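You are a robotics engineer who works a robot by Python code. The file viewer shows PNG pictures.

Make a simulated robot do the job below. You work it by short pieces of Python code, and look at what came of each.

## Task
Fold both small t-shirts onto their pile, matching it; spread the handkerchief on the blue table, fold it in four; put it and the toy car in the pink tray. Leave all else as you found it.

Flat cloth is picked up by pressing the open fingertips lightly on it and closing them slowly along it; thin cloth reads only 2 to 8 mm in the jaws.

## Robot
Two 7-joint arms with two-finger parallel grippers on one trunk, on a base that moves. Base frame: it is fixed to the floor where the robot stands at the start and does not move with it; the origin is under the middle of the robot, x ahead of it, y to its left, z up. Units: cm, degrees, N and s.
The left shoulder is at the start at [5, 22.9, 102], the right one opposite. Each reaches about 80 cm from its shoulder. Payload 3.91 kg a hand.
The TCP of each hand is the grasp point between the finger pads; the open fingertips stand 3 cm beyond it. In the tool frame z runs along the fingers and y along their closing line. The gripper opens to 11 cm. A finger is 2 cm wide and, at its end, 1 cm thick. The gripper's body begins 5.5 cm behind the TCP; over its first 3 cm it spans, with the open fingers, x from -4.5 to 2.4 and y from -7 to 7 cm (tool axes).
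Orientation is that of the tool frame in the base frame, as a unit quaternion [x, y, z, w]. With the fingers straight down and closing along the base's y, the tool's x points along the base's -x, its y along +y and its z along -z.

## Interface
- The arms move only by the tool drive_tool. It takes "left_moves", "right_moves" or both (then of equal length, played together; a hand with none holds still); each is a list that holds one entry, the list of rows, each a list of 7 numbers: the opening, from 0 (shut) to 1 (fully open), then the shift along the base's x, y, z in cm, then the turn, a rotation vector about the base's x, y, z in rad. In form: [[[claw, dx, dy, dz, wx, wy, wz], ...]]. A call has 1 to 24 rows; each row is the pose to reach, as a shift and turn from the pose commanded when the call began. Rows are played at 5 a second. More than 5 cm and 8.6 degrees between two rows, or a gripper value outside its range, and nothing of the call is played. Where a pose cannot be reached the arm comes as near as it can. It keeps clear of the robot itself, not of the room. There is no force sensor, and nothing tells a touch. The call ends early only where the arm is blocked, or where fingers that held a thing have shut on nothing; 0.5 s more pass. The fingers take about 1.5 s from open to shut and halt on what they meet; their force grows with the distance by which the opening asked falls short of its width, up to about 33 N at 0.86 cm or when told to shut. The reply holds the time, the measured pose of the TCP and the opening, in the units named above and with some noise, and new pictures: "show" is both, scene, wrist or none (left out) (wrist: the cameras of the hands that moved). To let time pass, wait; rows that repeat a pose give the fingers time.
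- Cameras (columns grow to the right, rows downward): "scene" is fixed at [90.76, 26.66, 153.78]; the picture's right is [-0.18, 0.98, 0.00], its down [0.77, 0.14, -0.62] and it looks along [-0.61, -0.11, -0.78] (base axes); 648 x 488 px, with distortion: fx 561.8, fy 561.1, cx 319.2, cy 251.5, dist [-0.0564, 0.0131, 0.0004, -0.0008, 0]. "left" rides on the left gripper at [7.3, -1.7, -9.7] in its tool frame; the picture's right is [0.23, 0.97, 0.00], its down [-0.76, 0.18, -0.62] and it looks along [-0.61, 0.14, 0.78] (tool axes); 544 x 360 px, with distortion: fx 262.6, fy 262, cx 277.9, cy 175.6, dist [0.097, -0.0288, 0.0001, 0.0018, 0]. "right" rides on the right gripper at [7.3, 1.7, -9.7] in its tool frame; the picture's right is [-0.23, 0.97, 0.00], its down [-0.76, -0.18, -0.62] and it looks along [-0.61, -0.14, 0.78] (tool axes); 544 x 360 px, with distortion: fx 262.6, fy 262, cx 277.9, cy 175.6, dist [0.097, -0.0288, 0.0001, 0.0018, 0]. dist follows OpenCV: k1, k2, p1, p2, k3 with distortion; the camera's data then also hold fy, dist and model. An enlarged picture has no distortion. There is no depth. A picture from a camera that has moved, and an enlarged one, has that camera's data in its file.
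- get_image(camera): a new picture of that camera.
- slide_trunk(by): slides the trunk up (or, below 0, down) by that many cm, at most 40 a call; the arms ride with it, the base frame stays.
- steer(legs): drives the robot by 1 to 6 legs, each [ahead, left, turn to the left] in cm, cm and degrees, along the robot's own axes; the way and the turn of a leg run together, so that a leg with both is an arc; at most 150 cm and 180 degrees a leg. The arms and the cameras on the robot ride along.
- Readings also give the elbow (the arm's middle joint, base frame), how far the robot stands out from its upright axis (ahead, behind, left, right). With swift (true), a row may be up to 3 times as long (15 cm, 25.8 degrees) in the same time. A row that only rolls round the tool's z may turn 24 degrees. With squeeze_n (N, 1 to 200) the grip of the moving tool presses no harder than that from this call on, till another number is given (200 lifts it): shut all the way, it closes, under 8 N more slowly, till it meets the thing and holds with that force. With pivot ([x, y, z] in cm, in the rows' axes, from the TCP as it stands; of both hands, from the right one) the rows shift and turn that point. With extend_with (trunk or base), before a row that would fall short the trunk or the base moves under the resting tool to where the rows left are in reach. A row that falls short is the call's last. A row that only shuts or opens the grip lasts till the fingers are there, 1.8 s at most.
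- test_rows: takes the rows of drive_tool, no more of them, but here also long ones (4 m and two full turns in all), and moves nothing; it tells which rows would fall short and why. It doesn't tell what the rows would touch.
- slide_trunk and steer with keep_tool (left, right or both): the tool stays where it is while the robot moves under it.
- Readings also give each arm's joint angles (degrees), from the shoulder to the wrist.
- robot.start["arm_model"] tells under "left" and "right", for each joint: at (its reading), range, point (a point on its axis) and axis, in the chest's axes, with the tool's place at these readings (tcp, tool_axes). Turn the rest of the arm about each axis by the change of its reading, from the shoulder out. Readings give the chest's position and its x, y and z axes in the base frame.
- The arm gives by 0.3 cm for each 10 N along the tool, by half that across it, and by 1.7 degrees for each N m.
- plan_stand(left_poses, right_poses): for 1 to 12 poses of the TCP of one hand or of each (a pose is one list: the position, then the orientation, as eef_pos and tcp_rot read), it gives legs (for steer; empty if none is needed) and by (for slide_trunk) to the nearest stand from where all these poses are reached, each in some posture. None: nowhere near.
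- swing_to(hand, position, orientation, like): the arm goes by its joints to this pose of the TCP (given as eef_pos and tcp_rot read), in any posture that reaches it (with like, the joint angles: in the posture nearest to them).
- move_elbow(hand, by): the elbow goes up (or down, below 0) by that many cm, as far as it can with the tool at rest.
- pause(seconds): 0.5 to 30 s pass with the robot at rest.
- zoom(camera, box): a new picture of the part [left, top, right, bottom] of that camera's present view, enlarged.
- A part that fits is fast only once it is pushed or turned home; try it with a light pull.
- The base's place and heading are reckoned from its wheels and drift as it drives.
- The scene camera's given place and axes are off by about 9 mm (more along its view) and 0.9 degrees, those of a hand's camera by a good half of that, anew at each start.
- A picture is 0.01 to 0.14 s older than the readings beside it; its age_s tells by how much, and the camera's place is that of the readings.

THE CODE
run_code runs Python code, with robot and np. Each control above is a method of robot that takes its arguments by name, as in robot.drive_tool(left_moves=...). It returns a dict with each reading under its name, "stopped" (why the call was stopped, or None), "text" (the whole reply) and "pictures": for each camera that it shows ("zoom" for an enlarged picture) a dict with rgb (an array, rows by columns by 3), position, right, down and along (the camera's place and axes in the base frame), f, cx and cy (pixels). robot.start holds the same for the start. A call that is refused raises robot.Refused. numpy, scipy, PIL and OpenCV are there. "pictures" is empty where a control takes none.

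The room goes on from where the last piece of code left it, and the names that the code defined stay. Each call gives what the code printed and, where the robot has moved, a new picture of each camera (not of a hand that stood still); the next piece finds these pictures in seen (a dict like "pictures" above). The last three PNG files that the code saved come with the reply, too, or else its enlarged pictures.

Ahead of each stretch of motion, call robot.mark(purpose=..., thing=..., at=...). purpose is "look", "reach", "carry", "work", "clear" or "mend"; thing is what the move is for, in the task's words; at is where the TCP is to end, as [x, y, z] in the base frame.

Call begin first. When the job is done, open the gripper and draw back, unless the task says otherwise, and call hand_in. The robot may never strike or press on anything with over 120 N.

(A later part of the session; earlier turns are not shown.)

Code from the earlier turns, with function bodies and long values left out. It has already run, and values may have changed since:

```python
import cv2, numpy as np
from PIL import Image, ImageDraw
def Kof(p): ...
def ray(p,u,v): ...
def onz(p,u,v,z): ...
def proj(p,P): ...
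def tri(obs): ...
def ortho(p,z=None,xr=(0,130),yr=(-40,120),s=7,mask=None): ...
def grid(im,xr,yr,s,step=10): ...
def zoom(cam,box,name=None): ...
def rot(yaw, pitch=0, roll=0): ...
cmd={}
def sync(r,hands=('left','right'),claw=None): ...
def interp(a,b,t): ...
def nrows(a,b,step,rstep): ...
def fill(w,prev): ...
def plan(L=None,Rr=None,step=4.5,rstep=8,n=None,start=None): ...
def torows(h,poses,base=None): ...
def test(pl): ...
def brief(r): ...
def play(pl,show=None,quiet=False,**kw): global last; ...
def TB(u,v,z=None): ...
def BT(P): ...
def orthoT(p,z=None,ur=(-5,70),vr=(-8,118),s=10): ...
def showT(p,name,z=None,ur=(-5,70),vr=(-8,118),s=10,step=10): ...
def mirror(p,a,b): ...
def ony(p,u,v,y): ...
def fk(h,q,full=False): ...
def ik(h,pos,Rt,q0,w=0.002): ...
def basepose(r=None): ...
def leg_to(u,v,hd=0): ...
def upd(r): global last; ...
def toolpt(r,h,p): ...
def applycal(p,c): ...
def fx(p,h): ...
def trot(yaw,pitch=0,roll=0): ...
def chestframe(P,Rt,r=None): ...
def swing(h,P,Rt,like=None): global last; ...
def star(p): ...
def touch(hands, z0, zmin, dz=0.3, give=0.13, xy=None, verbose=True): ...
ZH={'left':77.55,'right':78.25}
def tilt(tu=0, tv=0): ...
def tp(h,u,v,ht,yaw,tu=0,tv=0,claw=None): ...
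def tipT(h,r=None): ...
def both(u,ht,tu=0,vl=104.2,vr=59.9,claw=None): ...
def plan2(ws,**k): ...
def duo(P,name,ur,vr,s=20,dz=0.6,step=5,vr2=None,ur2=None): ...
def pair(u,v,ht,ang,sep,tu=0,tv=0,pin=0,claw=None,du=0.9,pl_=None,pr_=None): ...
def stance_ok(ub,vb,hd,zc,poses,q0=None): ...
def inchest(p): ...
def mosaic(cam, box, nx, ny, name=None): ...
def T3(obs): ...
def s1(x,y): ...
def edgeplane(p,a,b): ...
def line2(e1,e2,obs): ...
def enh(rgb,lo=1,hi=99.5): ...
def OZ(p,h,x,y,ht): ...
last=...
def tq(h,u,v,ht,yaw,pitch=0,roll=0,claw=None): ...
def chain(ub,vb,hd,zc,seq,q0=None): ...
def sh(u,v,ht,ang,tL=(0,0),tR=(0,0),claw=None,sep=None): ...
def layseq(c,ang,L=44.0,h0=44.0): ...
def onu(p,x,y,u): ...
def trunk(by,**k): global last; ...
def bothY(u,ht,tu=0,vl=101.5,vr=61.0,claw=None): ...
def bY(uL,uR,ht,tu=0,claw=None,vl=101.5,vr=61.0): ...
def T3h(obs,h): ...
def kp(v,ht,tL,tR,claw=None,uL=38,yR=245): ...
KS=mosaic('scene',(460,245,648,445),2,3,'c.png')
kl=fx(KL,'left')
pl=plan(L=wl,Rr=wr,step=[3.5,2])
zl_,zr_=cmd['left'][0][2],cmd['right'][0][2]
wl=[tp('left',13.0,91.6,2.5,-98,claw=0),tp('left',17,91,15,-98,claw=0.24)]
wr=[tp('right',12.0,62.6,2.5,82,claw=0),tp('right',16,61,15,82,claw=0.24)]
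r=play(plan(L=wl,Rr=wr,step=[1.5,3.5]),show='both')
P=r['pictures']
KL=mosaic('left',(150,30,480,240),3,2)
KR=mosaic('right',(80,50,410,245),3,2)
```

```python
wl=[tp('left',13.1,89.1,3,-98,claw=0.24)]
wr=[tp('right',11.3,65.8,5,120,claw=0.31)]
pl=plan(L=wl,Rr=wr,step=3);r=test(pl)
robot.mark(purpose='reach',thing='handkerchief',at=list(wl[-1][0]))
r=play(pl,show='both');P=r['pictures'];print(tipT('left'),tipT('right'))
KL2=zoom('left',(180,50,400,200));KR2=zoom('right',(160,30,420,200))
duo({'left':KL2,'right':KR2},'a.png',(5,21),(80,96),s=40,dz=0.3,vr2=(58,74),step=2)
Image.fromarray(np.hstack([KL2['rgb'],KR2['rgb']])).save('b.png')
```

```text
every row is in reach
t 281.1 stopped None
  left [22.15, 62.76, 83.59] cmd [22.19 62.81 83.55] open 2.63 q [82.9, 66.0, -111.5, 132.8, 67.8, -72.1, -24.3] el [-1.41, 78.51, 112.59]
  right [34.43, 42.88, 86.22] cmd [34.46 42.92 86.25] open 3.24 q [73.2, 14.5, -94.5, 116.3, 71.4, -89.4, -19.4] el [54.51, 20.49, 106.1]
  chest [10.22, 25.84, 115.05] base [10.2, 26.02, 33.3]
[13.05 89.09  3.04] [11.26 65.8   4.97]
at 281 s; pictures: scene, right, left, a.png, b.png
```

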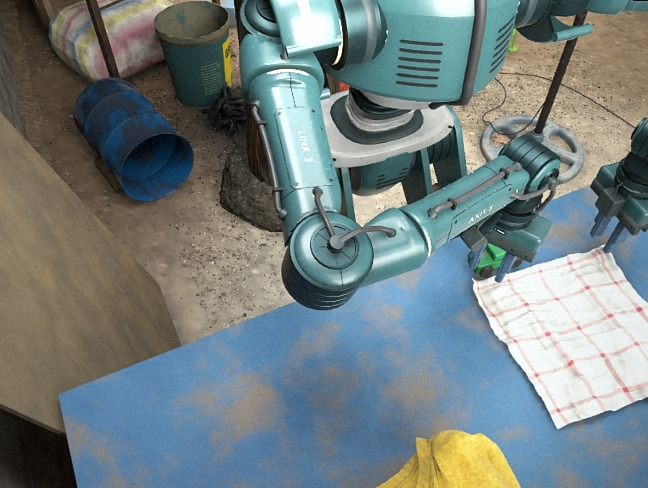

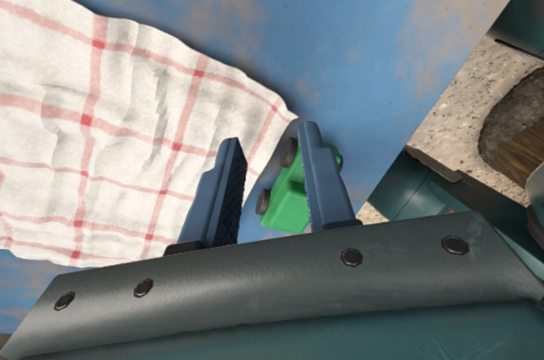

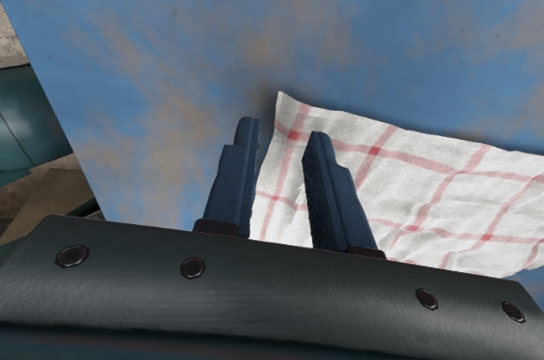

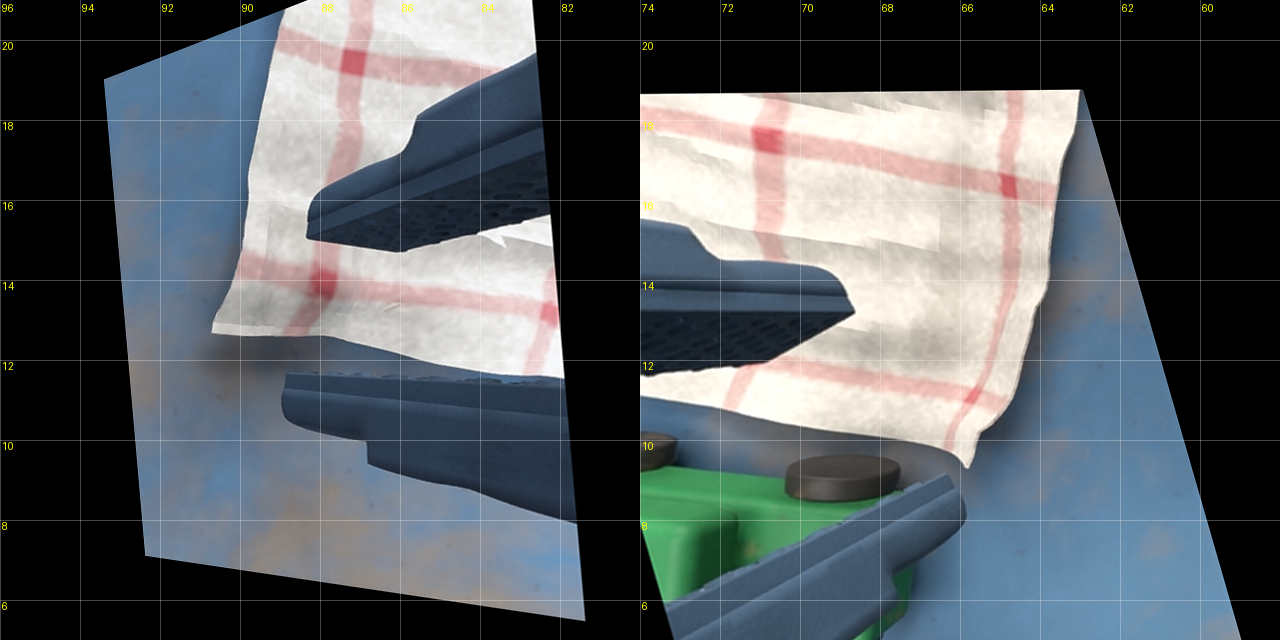

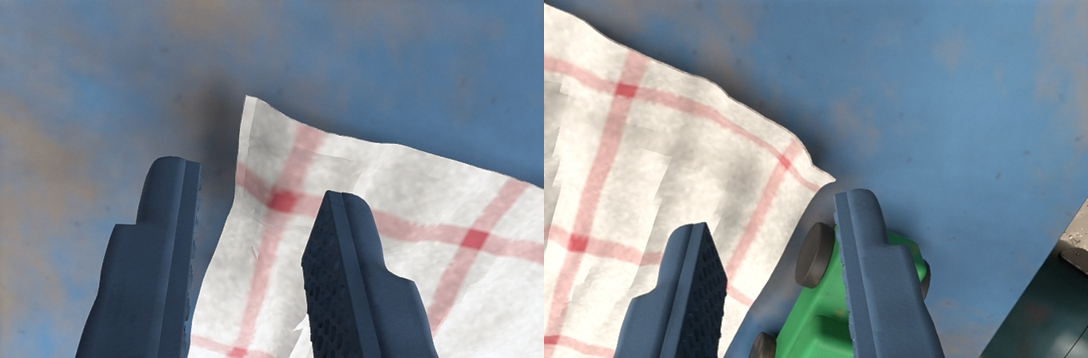

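```python
robot.mark(purpose='reach',thing='handkerchief',at=list(TB(13.3,89.2,80.5)))
r=play(plan(L=[tp('left',13.3,89.2,2,-98),tp('left',13.3,89.2,-0.05,-98)],Rr=[tp('right',10.75,65.65,3,122),tp('right',10.75,65.65,-0.2,122)],step=1.6),quiet=True)
print([round(r[h+'_eef_pos'][2]-cmd[h][0][2],2) for h in('left','right')])
robot.mark(purpose='work',thing='handkerchief',at=list(cmd['left'][0]))
r=play(plan(L=[(None,None,0)],Rr=[(None,None,0)],n=[3]),show='both')
a=zoom('right',(190,70,370,190));b=zoom('left',(190,70,370,190))
Image.fromarray(np.hstack([a['rgb'],b['rgb']])).save('a.png')
showT(r['pictures']['scene'],'b.png',ur=(5,50),vr=(48,98),s=18,step=5)
```

```text
[np.float64(0.18), np.float64(0.16)]
t 288.4 stopped None
  left [22.33, 62.89, 80.71] cmd [22.29 63.01 80.5 ] open 0.17 q [78.9, 64.1, -112.7, 129.3, 64.2, -68.6, -24.3] el [-0.6, 78.51, 111.37]
  right [34.02, 42.51, 81.22] cmd [34.11 42.48 81.05] open 0.2 q [68.6, 14.4, -99.7, 113.3, 64.6, -84.8, -22.1] el [53.8, 19.99, 103.59]
  chest [10.22, 25.81, 115.06] base [10.2, 26.02, 33.3]
at 288 s; pictures: scene, right, left, a.png, b.png
```

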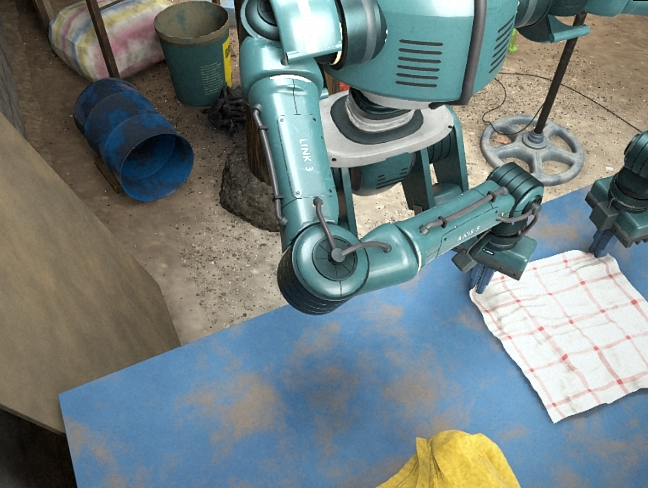

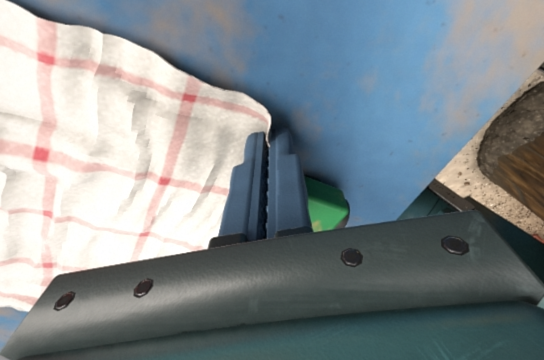

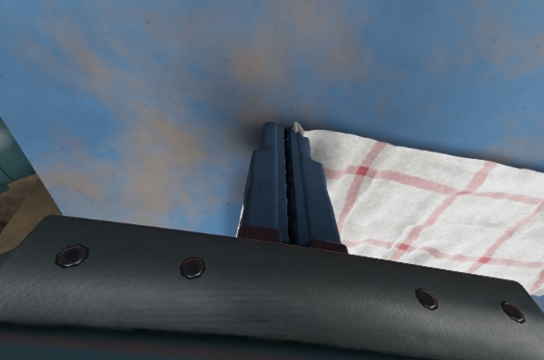

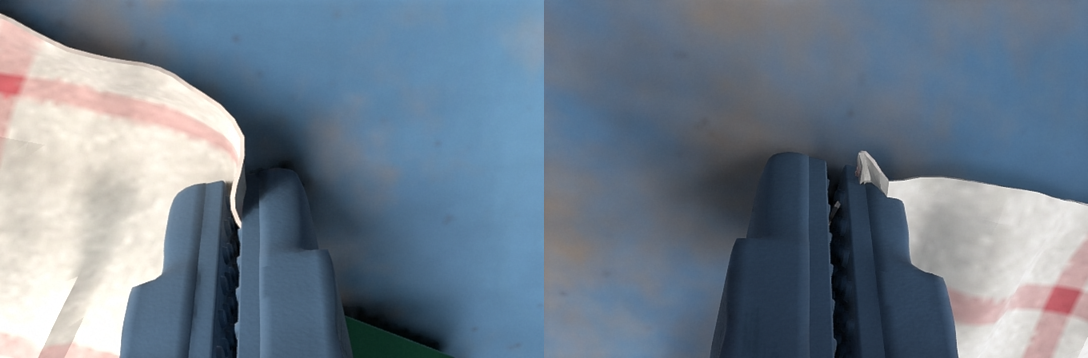

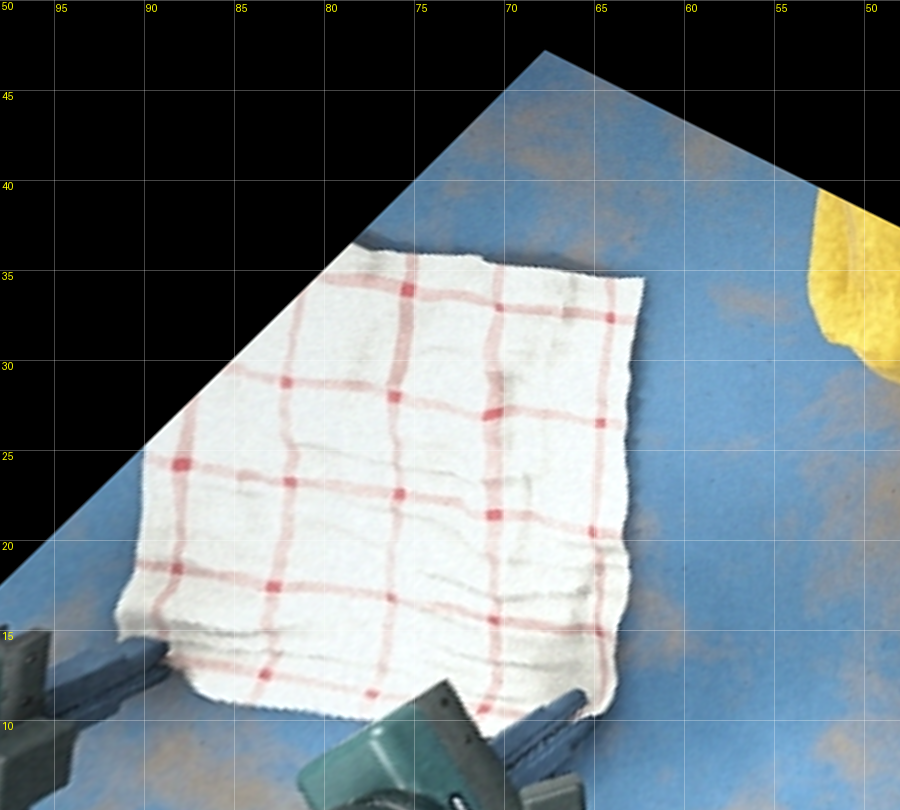

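```python
def arc2(A,B,peak,rots,ts):
    out=[]
    for t,(yw,tu,tv) in zip(ts,rots):
        p=np.array(A)+(np.array(B)-np.array(A))*t;out.append((p[0],p[1],peak(t),yw,tu,tv))
    return out
ts=[0.08,0.28,0.5,0.72,0.9];hs=dict(zip(ts,[3,8,10.3,7.8,3.8]))
AL=arc2((13.3,89.2),(35.8,86.6),hs.get,[(-98,3,0),(-98,3,0),(-98,-5,0),(-98,-17,2),(-98,-27,4)],ts)
AR=arc2((10.75,65.65),(32.5,63.5),hs.get,[(117,2,3),(100,2,14),(84,-3,20),(70,-12,18),(62,-19,13)],ts)
wl=[tp('left',*a,0) for a in AL];wr=[tp('right',*a,0) for a in AR]
pl=plan(L=wl,Rr=wr,step=2.2)
r=test(plan(L=wl+[tp('left',36.3,86.6,1.1,-98,-30,4,0)],Rr=wr+[tp('right',33,63.5,1.1,60,-21,13,0)],step=2.2))
if 'every row' in r['text']:
    robot.mark(purpose='work',thing='handkerchief',at=list(wl[-1][0]))
    r=play(pl,show='both');P=r['pictures']
    KL2=zoom('left',(120,30,440,240));KR2=zoom('right',(110,30,430,240))
    duo({'left':KL2,'right':KR2},'a.png',(20,44),(78,96),s=34,dz=0.3,vr2=(56,74),step=2)
    showT(P['scene'],'b.png',ur=(5,50),vr=(48,98),s=18,step=5)
```

```text
left hand would fall short: row 17 (row 17: the arm is stretched; short by 0.8 cm and 1.0 degrees; the last pose is in reach with the trunk moved by -5.0 cm; with extend_with the robot looks for a place from which the rows are in reach)
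at 288 s; pictures: scene
```

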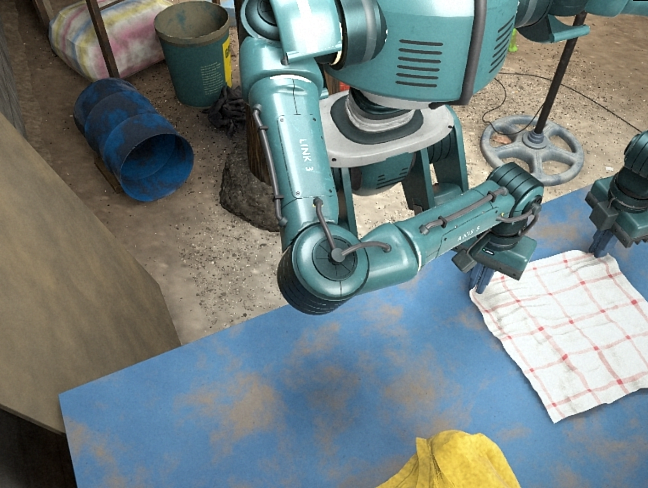

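```python
AL=arc2((13.3,89.2),(35.8,86.6),hs.get,[(-98,3,0),(-98,3,0),(-98,-5,0),(-98,-14,0),(-98,-21,0)],ts)
wl=[tp('left',*a,0) for a in AL]
pl=plan(L=wl,Rr=wr,step=2.2)
r=test(plan(L=wl+[tp('left',36.8,86.6,1.1,-98,-22,0,0)],Rr=wr+[tp('right',33.5,63.5,1.1,60,-21,13,0)],step=2.2))
if 'every row' in r['text']:
    robot.mark(purpose='work',thing='handkerchief',at=list(wl[-1][0]))
    r=play(pl,show='both');P=r['pictures']
    KL2=zoom('left',(120,30,440,240));KR2=zoom('right',(110,30,430,240))
    duo({'left':KL2,'right':KR2},'a.png',(20,44),(78,96),s=34,dz=0.3,vr2=(56,74),step=2)
    showT(P['scene'],'b.png',ur=(5,50),vr=(48,98),s=18,step=5)
```

```text
every row is in reach
t 292.0 stopped None
  left [40.9, 73.61, 84.11] cmd [40.9  73.68 84.15] open 0.17 q [82.3, 28.8, -102.5, 58.4, 103.9, -90.5, -66.7] el [17.9, 74.01, 110.7]
  right [52.13, 52.49, 84.81] cmd [52.23 52.48 84.81] open 0.2 q [71.2, 8.1, -80.2, 56.5, 93.2, -90.0, -17.1] el [52.91, 23.48, 105.3]
  chest [10.22, 25.84, 114.93] base [10.2, 26.01, 33.3]
at 292 s; pictures: scene, right, left, a.png, b.png
```

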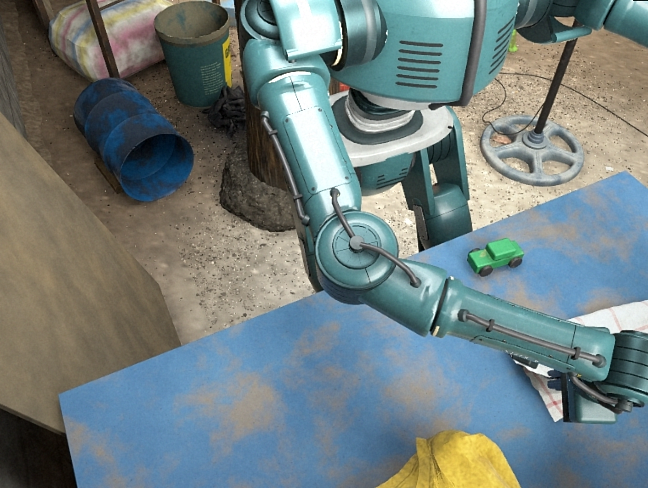

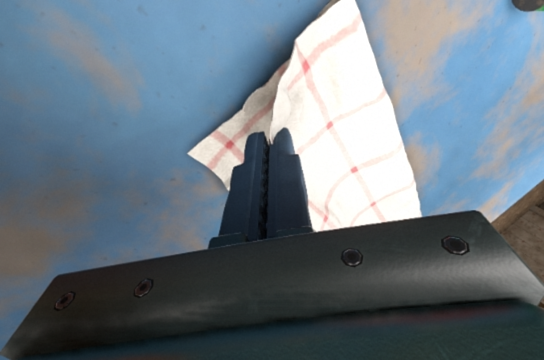

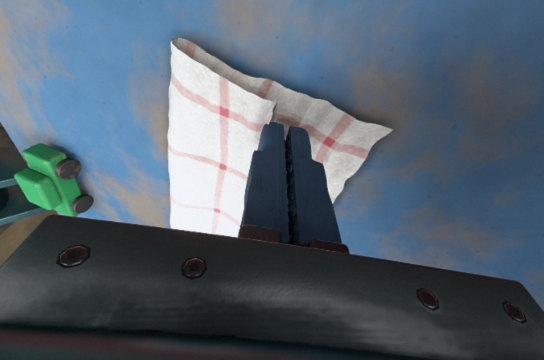

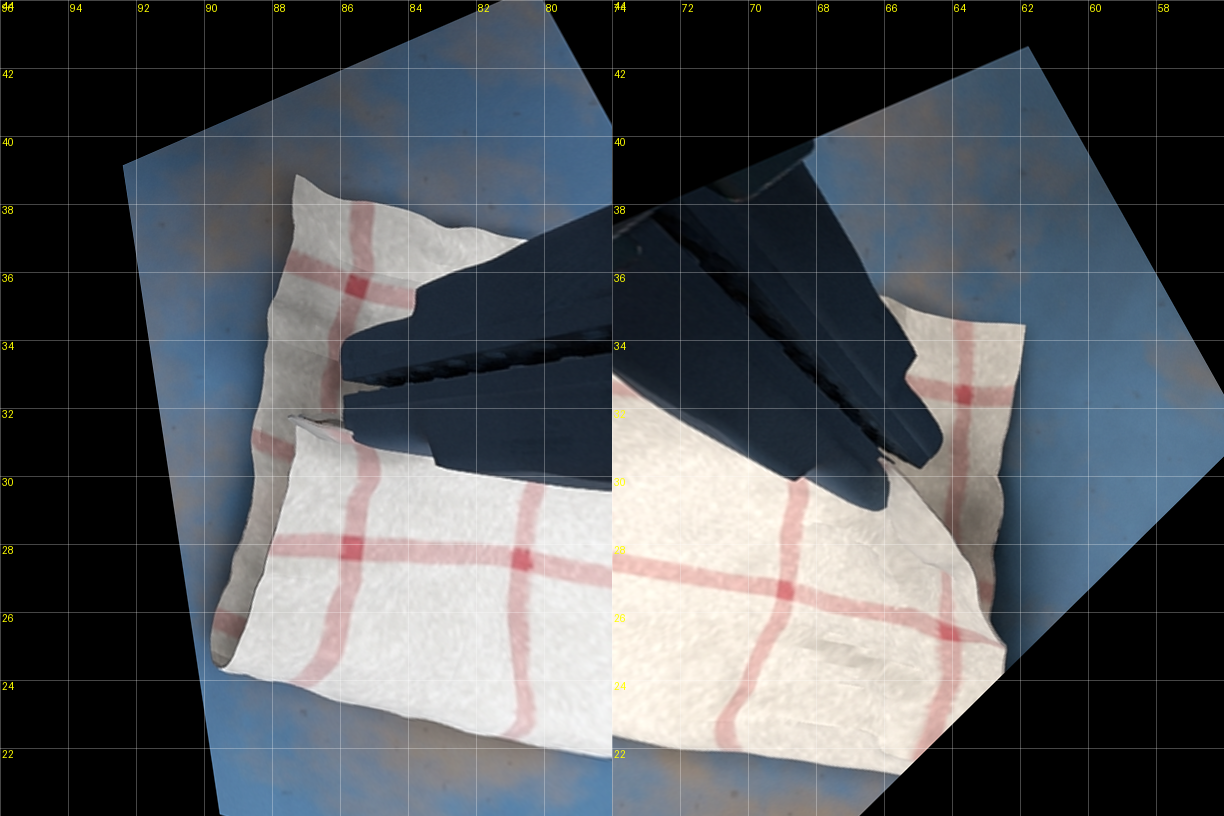

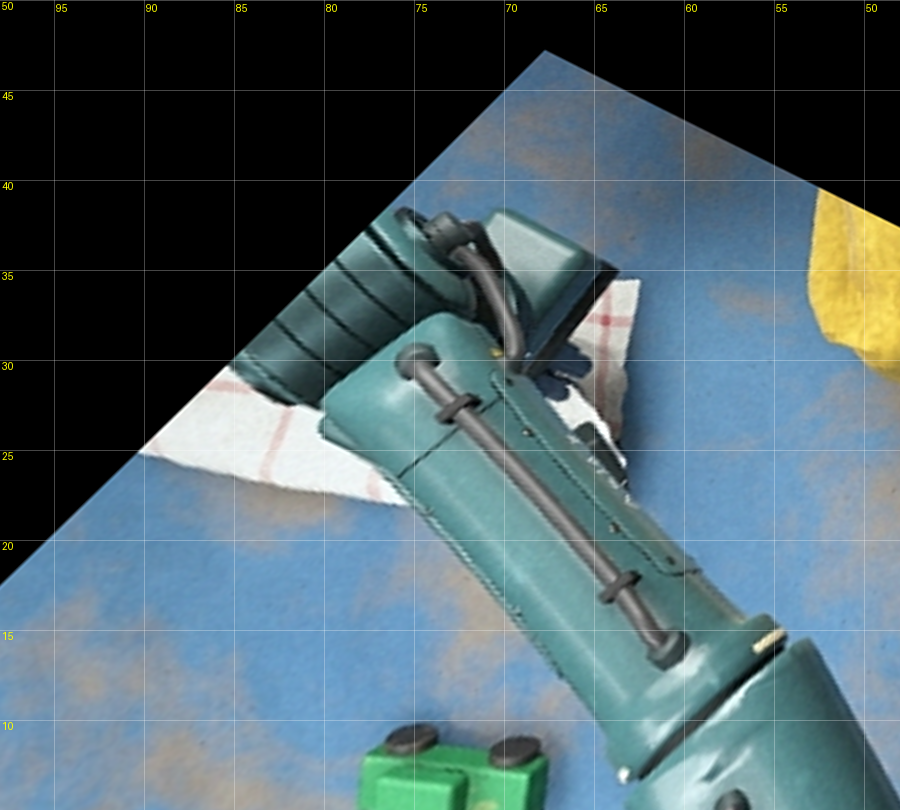

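```python
wl=[tp('left',36.5,86.4,1.0,-98,-22,0,0)];wr=[tp('right',32.7,63.3,1.0,60,-21,13,0)]
robot.mark(purpose='work',thing='handkerchief',at=list(wl[-1][0]))
r=play(plan(L=wl,Rr=wr,step=1.3),quiet=True)
wl=[tp('left',36.9,86.4,1.3,-98,-21,0,0.16),tp('left',38.3,86.4,4,-98,-14,0,0.22),tp('left',33,90,14,-98,0,0,0.24)]
wr=[tp('right',33.0,63.1,1.3,60,-21,13,0.16),tp('right',34.3,62.3,4,62,-15,9,0.22),tp('right',28,60,14,82,0,0,0.24)]
pl=plan(L=wl,Rr=wr,step=[1,1.5,3.5]);r=test(pl)
robot.mark(purpose='clear',thing='handkerchief',at=list(wl[-1][0]))
r=play(pl,show='both');P=r['pictures']
KL=mosaic('left',(130,30,430,240),3,2);KR=mosaic('right',(110,40,410,245),3,2)
duo({'left':KL,'right':KR},'a.png',(16,44),(70,96),s=24,dz=0.5,vr2=(57,83),step=2)
Image.fromarray(KL['rgb']).save('b.png');Image.fromarray(KR['rgb']).save('c.png')
```

```text
every row is in reach
t 295.7 stopped None
  left [37.74, 75.22, 94.54] cmd [37.74 75.26 94.55] open 2.48 q [96.1, 48.9, -101.5, 92.1, 93.8, -83.2, -52.4] el [8.01, 78.1, 117.09]
  right [51.38, 48.08, 95.23] cmd [51.37 48.08 95.25] open 2.51 q [84.7, 19.7, -84.7, 90.7, 85.0, -93.6, -13.5] el [56.5, 18.49, 112.61]
  chest [10.25, 25.88, 115.14] base [10.21, 26.02, 33.3]
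at 296 s; pictures: scene, right, left, a.png, b.png, c.png
```

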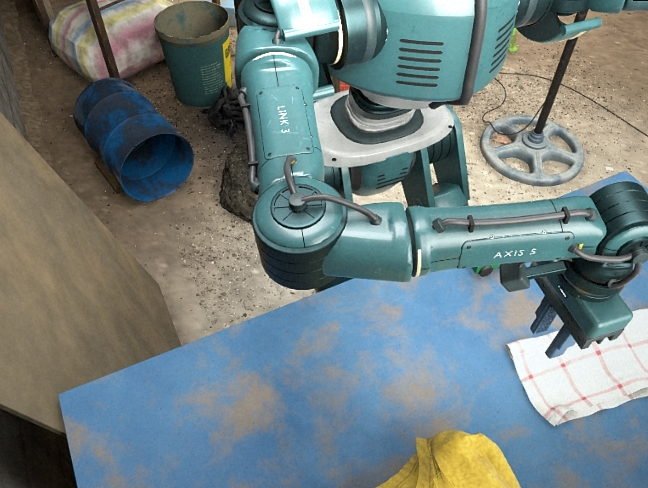

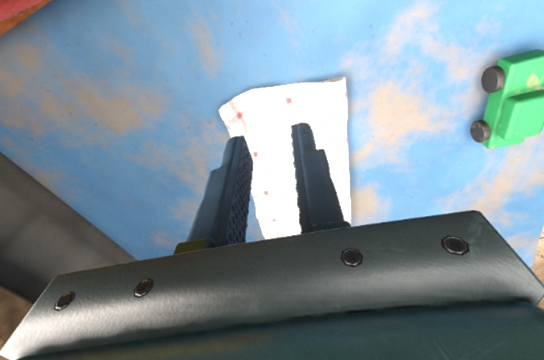

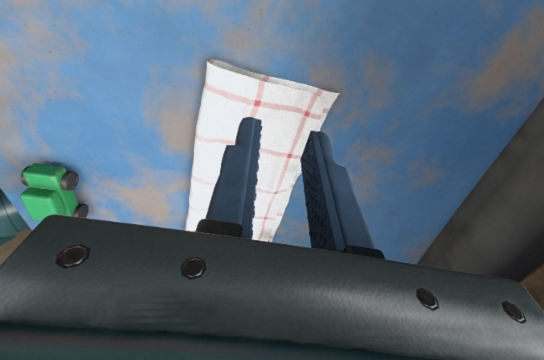

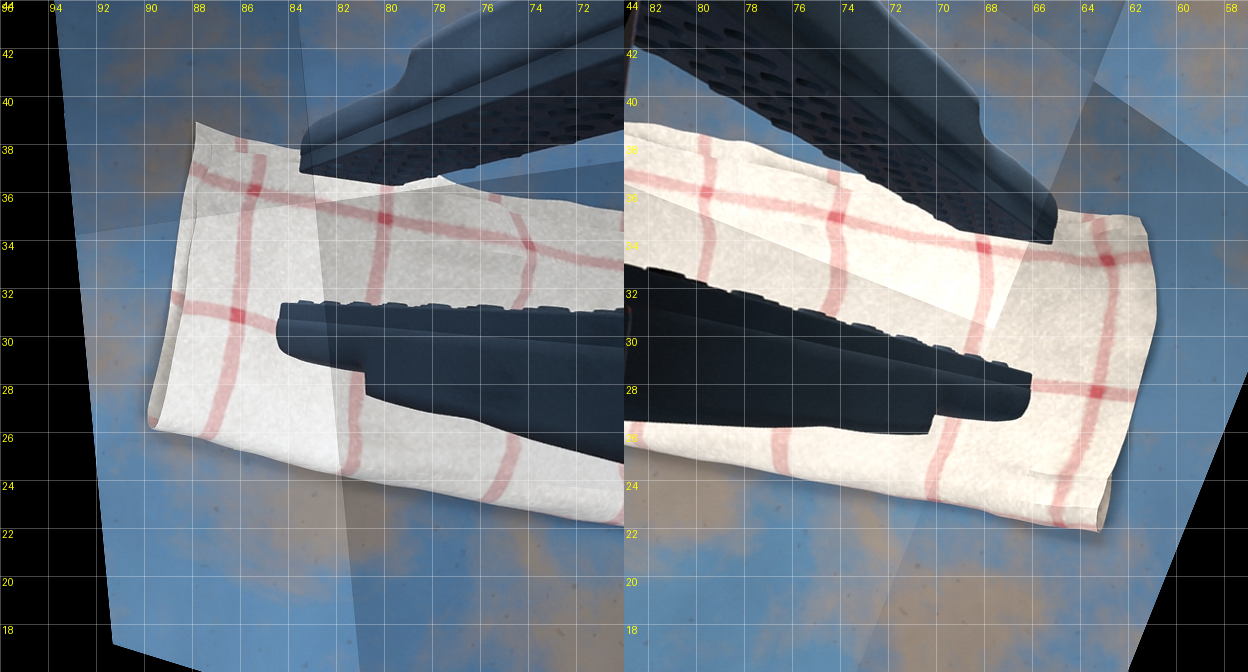

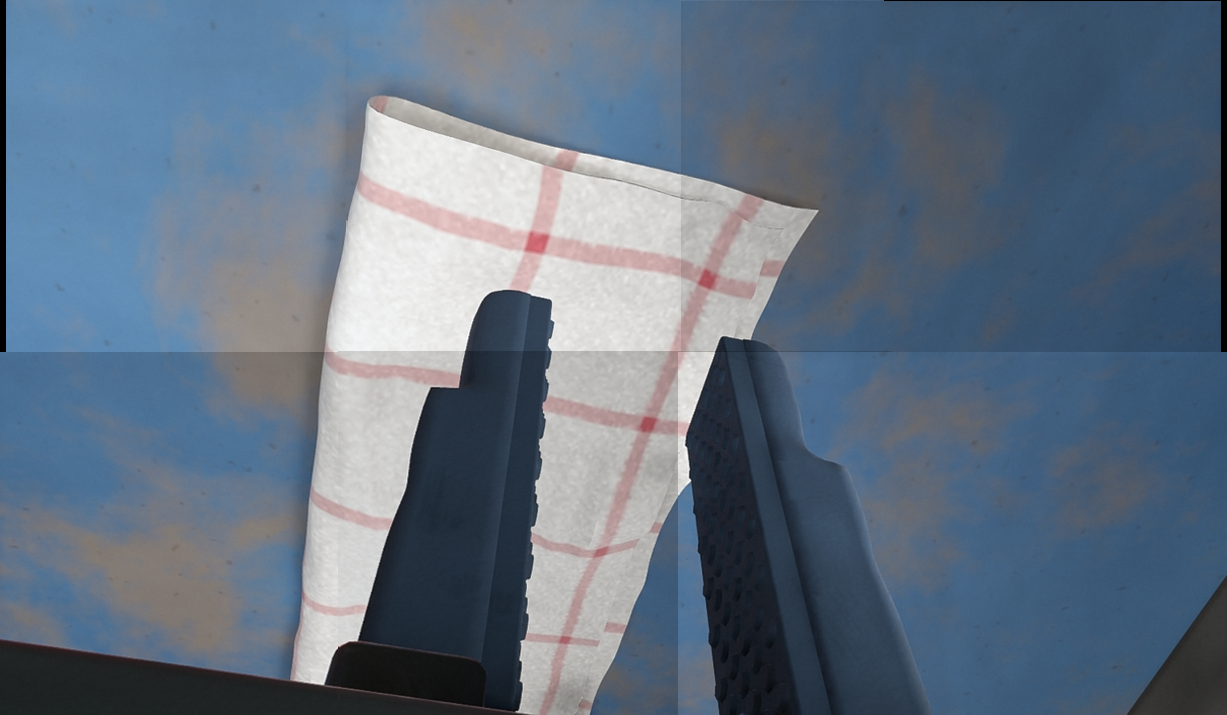

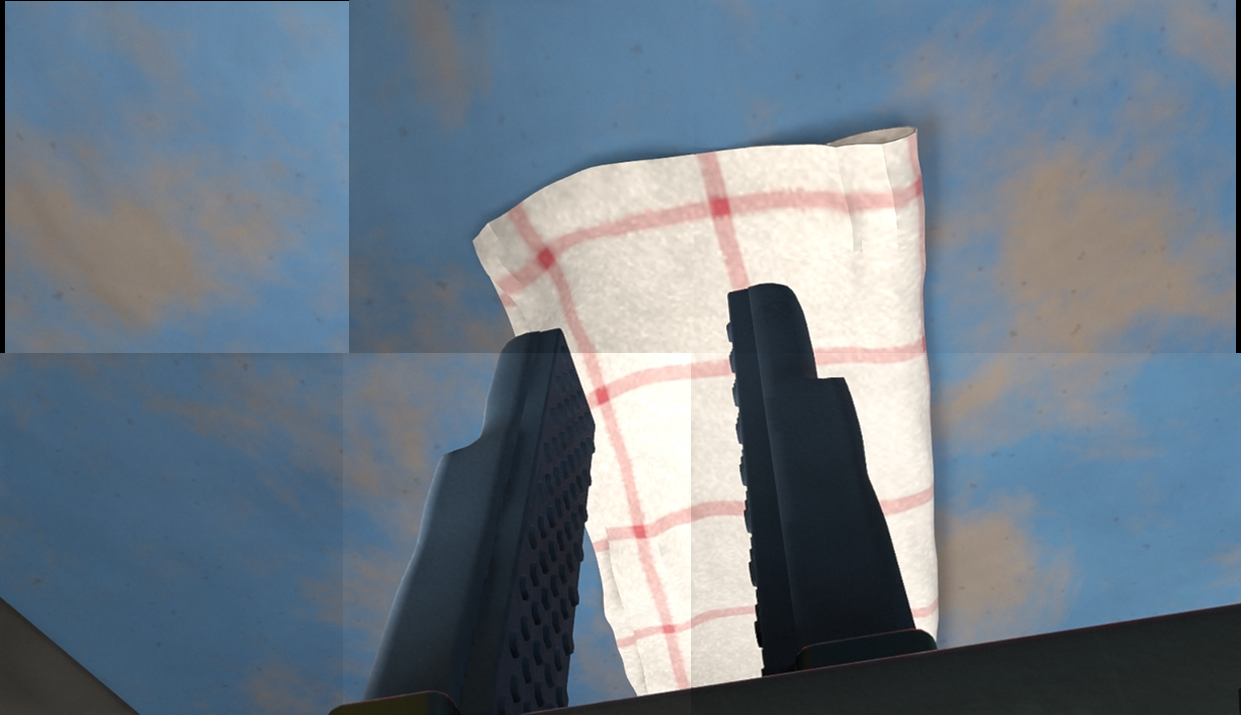

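```python
wl=[tp('left',32.2,87.7,3.2,-10.5,claw=0.26)]
wr=[tp('right',22,42,20,82,0,10,0.26)]
pl=plan(L=wl,Rr=wr,step=3.5);r=test(pl)
robot.mark(purpose='reach',thing='handkerchief',at=list(wl[-1][0]))
r=play(pl,show='both');P=r['pictures'];print(tipT('left'))
KL2=zoom('left',(130,20,430,220),'b.png')
showT(fx(KL2,'left'),'a.png',z=ZH['left']+0.3,ur=(22,42),vr=(76,96),s=36,step=2)
```

```text
every row is in reach
t 298.4 stopped None
  left [38.44, 72.91, 83.77] cmd [38.44 72.93 83.75] open 2.78 q [85.1, 44.3, -105.2, 89.6, 86.6, -71.3, 39.0] el [10.4, 77.5, 112.49]
  right [57.33, 29.55, 101.21] cmd [ 57.44  29.58 101.2 ] open 2.81 q [84.1, 59.0, -73.5, 112.8, 98.1, -93.7, -29.7] el [55.62, -2.41, 113.82]
  chest [10.22, 25.86, 115.05] base [10.2, 26.02, 33.3]
[32.17 87.68  3.22]
at 298 s; pictures: scene, right, left, b.png, a.png
```

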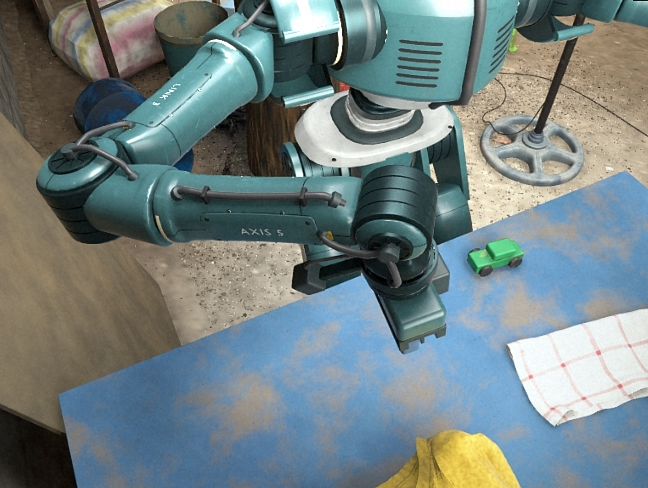

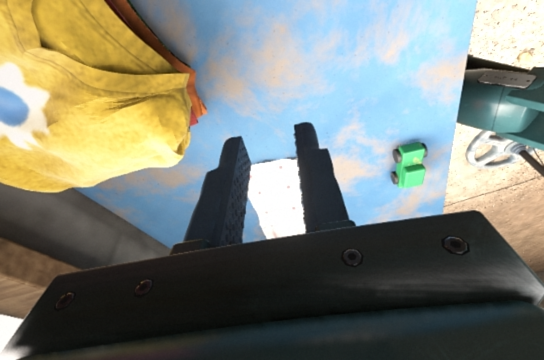

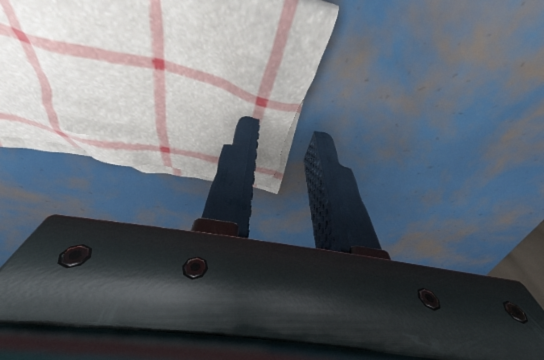

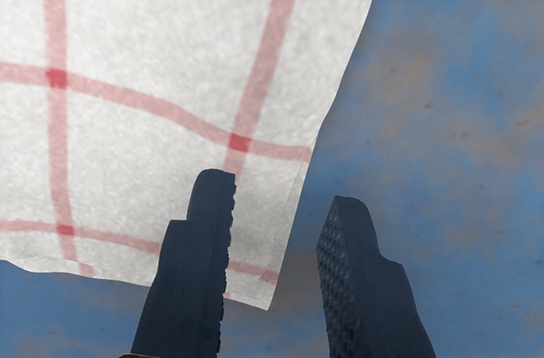

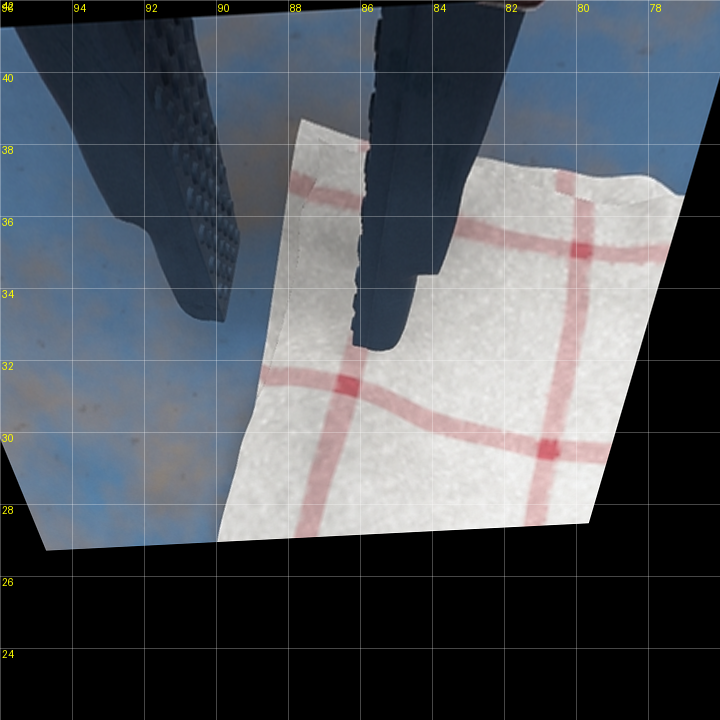

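```python
robot.mark(purpose='reach',thing='handkerchief',at=list(TB(32.2,87.7,80.5)))
r=play(plan(L=[tp('left',32.2,87.7,-0.05,-10.5)],step=1.2),quiet=True)
print(round(r['left_eef_pos'][2]-cmd['left'][0][2],2))
if r['left_eef_pos'][2]-cmd['left'][0][2]<0.1: r=touch(['left'],cmd['left'][0][2]-0.15,80,dz=0.15,give=0.1)
robot.mark(purpose='work',thing='handkerchief',at=list(cmd['left'][0]))
r=play(plan(L=[(None,None,0)],n=[3]),show='both')
b=zoom('left',(170,20,400,200),'a.png')
showT(r['pictures']['scene'],'b.png',ur=(15,45),vr=(54,94),s=20,step=5)
```

```text
0.06
left cmd 80.35 give 0.19
t 305.6 stopped None
  left [38.44, 72.89, 80.56] cmd [38.44 72.93 80.35] open 0.18 q [82.2, 42.5, -107.2, 86.7, 85.1, -67.3, 38.5] el [11.09, 77.09, 111.31]
  right [57.32, 29.55, 101.23] cmd [ 57.44  29.58 101.2 ] open 2.81 q [84.0, 58.9, -73.6, 112.8, 97.9, -93.6, -29.6] el [55.7, -2.3, 113.91]
  chest [10.21, 25.83, 115.18] base [10.2, 26.02, 33.3]
at 306 s; pictures: scene, left, a.png, b.png
```

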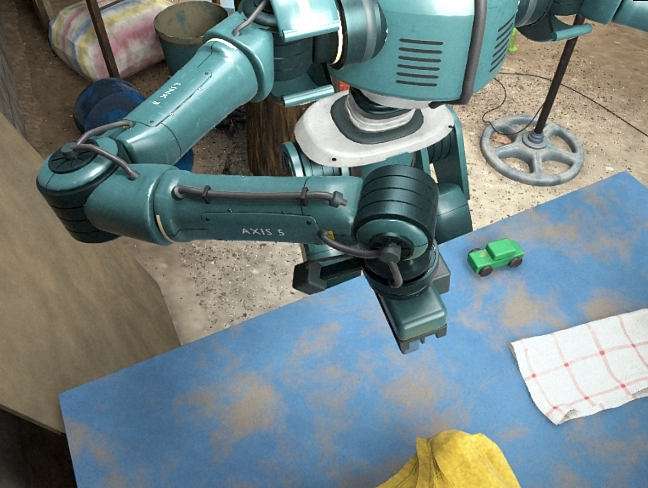

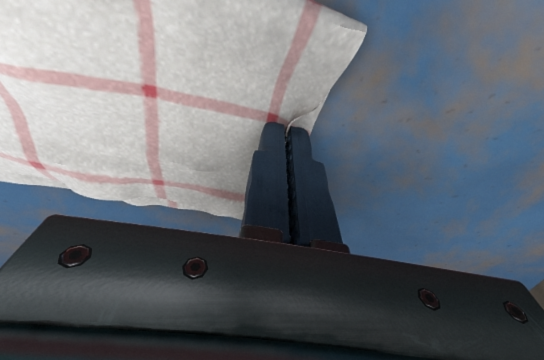

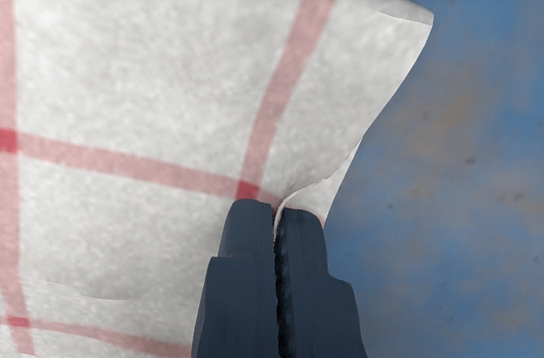

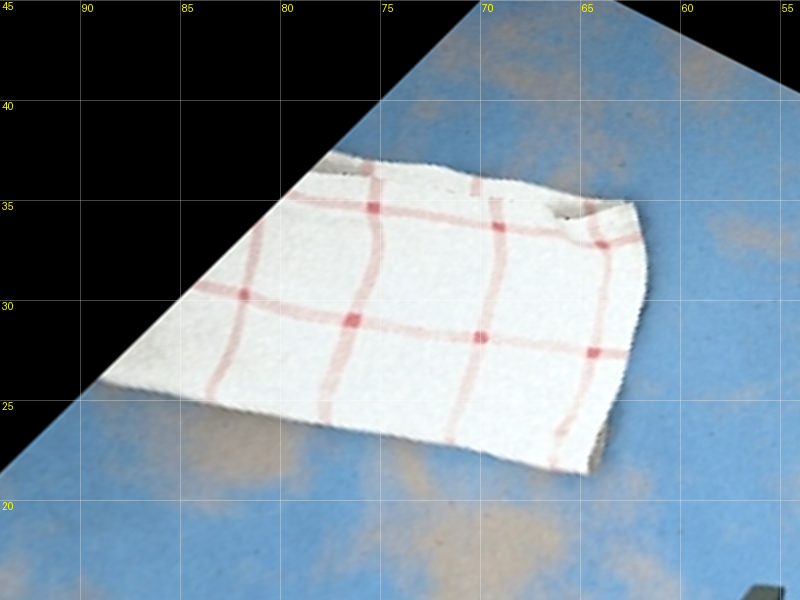

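```python
robot.mark(purpose='mend',thing='handkerchief',at=list(TB(29.8,75.3,83.5)))
wl=[tp('left',32.2,87.8,0.5,-10.5,claw=0.2),tp('left',32.0,87.2,3.5,-10.5,claw=0.3),tp('left',29.8,75.3,3.5,-10.5,claw=0.38)]
r=play(plan(L=wl,step=[1,2,3.2]),show='both');P=r['pictures'];print(tipT('left'))
KL2=mosaic('left',(20,0,544,235),3,2)
showT(fx(KL2,'left'),'a.png',z=ZH['left']+0.4,ur=(20,42),vr=(58,93),s=34,step=2)
showT(P['scene'],'b.png',ur=(15,45),vr=(54,94),s=20,step=5)
```

```text
t 307.7 stopped None
  left [43.79, 61.41, 84.06] cmd [43.81 61.5  84.05] open 4.29 q [85.1, 28.5, -104.9, 90.6, 85.3, -73.0, 55.7] el [18.11, 74.0, 112.09]
  right [57.36, 29.56, 101.22] cmd [ 57.44  29.58 101.2 ] open 2.81 q [84.1, 58.9, -73.5, 112.8, 98.0, -93.8, -29.6] el [55.7, -2.3, 113.81]
  chest [10.22, 25.83, 115.05] base [10.2, 26.02, 33.3]
[29.72 75.25  3.51]
at 308 s; pictures: scene, left, a.png, b.png
```

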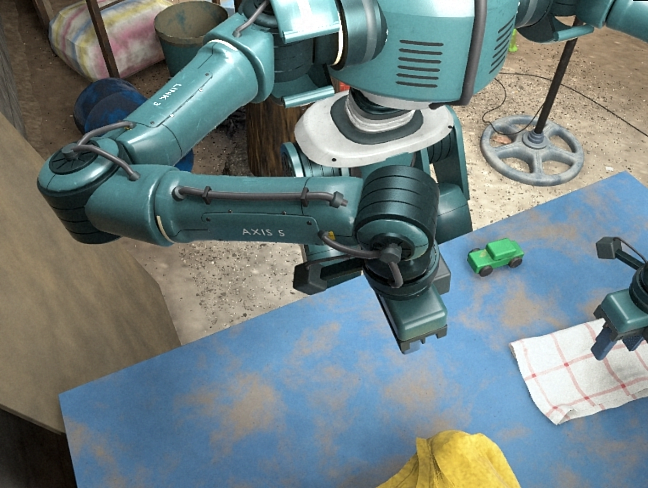

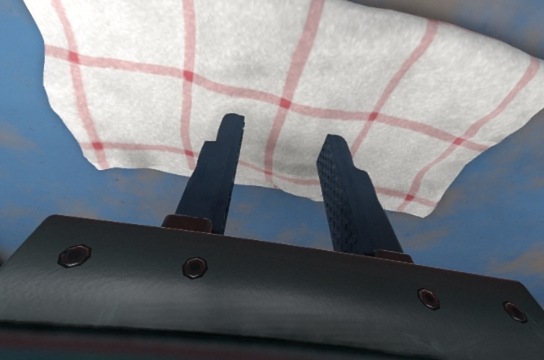

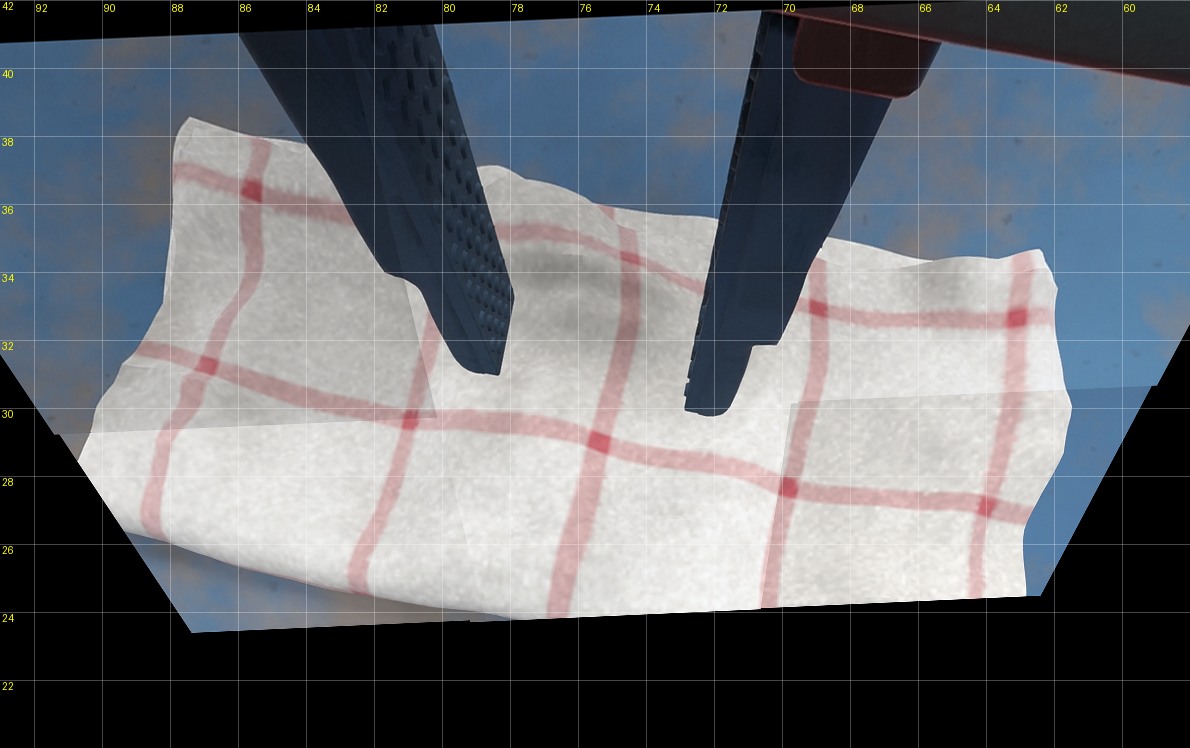

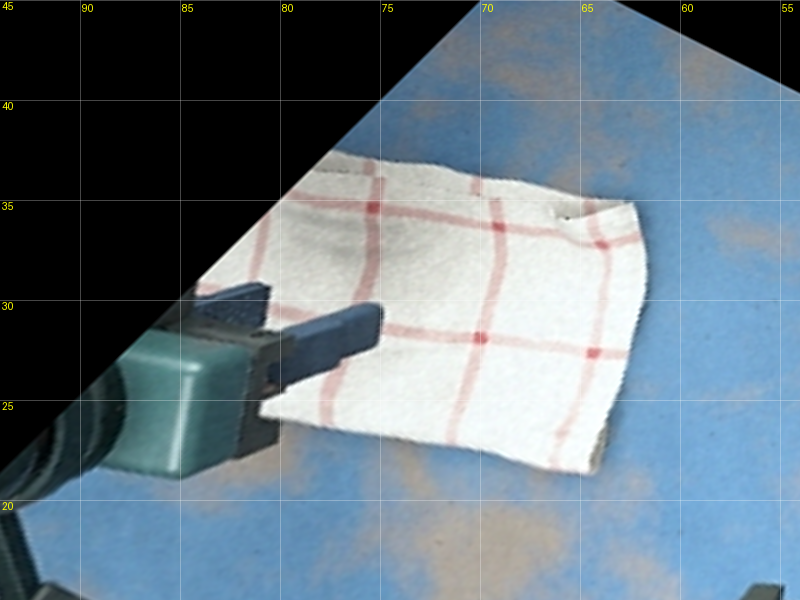

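```python
import inspect
print(tipT('left'),tipT('right'))
```

```text
[29.72 75.25  3.51] [21.93 42.04 20.02]
at 308 s; pictures: none, as the robot has not moved
```

```python
P={c:robot.get_image(camera=c)['pictures'][c] for c in ['scene','left','right']}
Image.fromarray(P['left']['rgb']).resize((1088,720),Image.LANCZOS).save('l.png')
Image.fromarray(P['right']['rgb']).resize((1088,720),Image.LANCZOS).save('r.png')
Image.fromarray(P['scene']['rgb']).resize((1296,976),Image.LANCZOS).save('s.png')
print(last['text'])
print(cmd)
```

```text
time: 307.7
left_eef_pos: [43.79, 61.41, 84.06]
left_tcp_rot: [-0.221, 0.975, 0.0, -0.002]
left_opening: 4.29
left_joint angles: [85.1, 28.5, -104.9, 90.6, 85.3, -73.0, 55.7]
left_elbow: [18.11, 74.0, 112.09]
right_eef_pos: [57.36, 29.56, 101.22]
right_tcp_rot: [0.85, -0.519, -0.082, -0.034]
right_opening: 2.81
right_joint angles: [84.1, 58.9, -73.5, 112.8, 98.0, -93.8, -29.6]
right_elbow: [55.7, -2.3, 113.81]
left joints allow a turn about the tool's z of: [220.0, -120.0]
trunk travel left (down, up): [-37.1, 13.2]
robot x, y, heading: [10.2, 26.02, 33.3]
stands out: [52.0, 30.0, 42.0, 55.0]
chest position: [10.22, 25.83, 115.05]
chest axes: [[0.837, 0.5473, 0.0], [-0.5473, 0.837, 0.0001], [0.0, -0.0001, 1.0]]
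{'left': (array([43.81161283, 61.49968971, 84.05      ]), Rotation.from_matrix(array([[-0.90183253, -0.43208575,  0.        ],
                            [-0.43208575,  0.90183253,  0.        ],
                            [-0.        ,  0.        , -1.        ]])), 0.38), 'right': (array([ 57.43646906,  29.57697707, 101.20442326]), Rotation.from_matrix(array([[ 0.46214778, -0.8808811 , -0.10231287],
                            [-0.86997115, -0.47272026,  0.14030597],
                            [-0.17195825,  0.02416716, -0.98480775]])), 0.26)}
at 308 s; pictures: l.png, r.png, s.png
```

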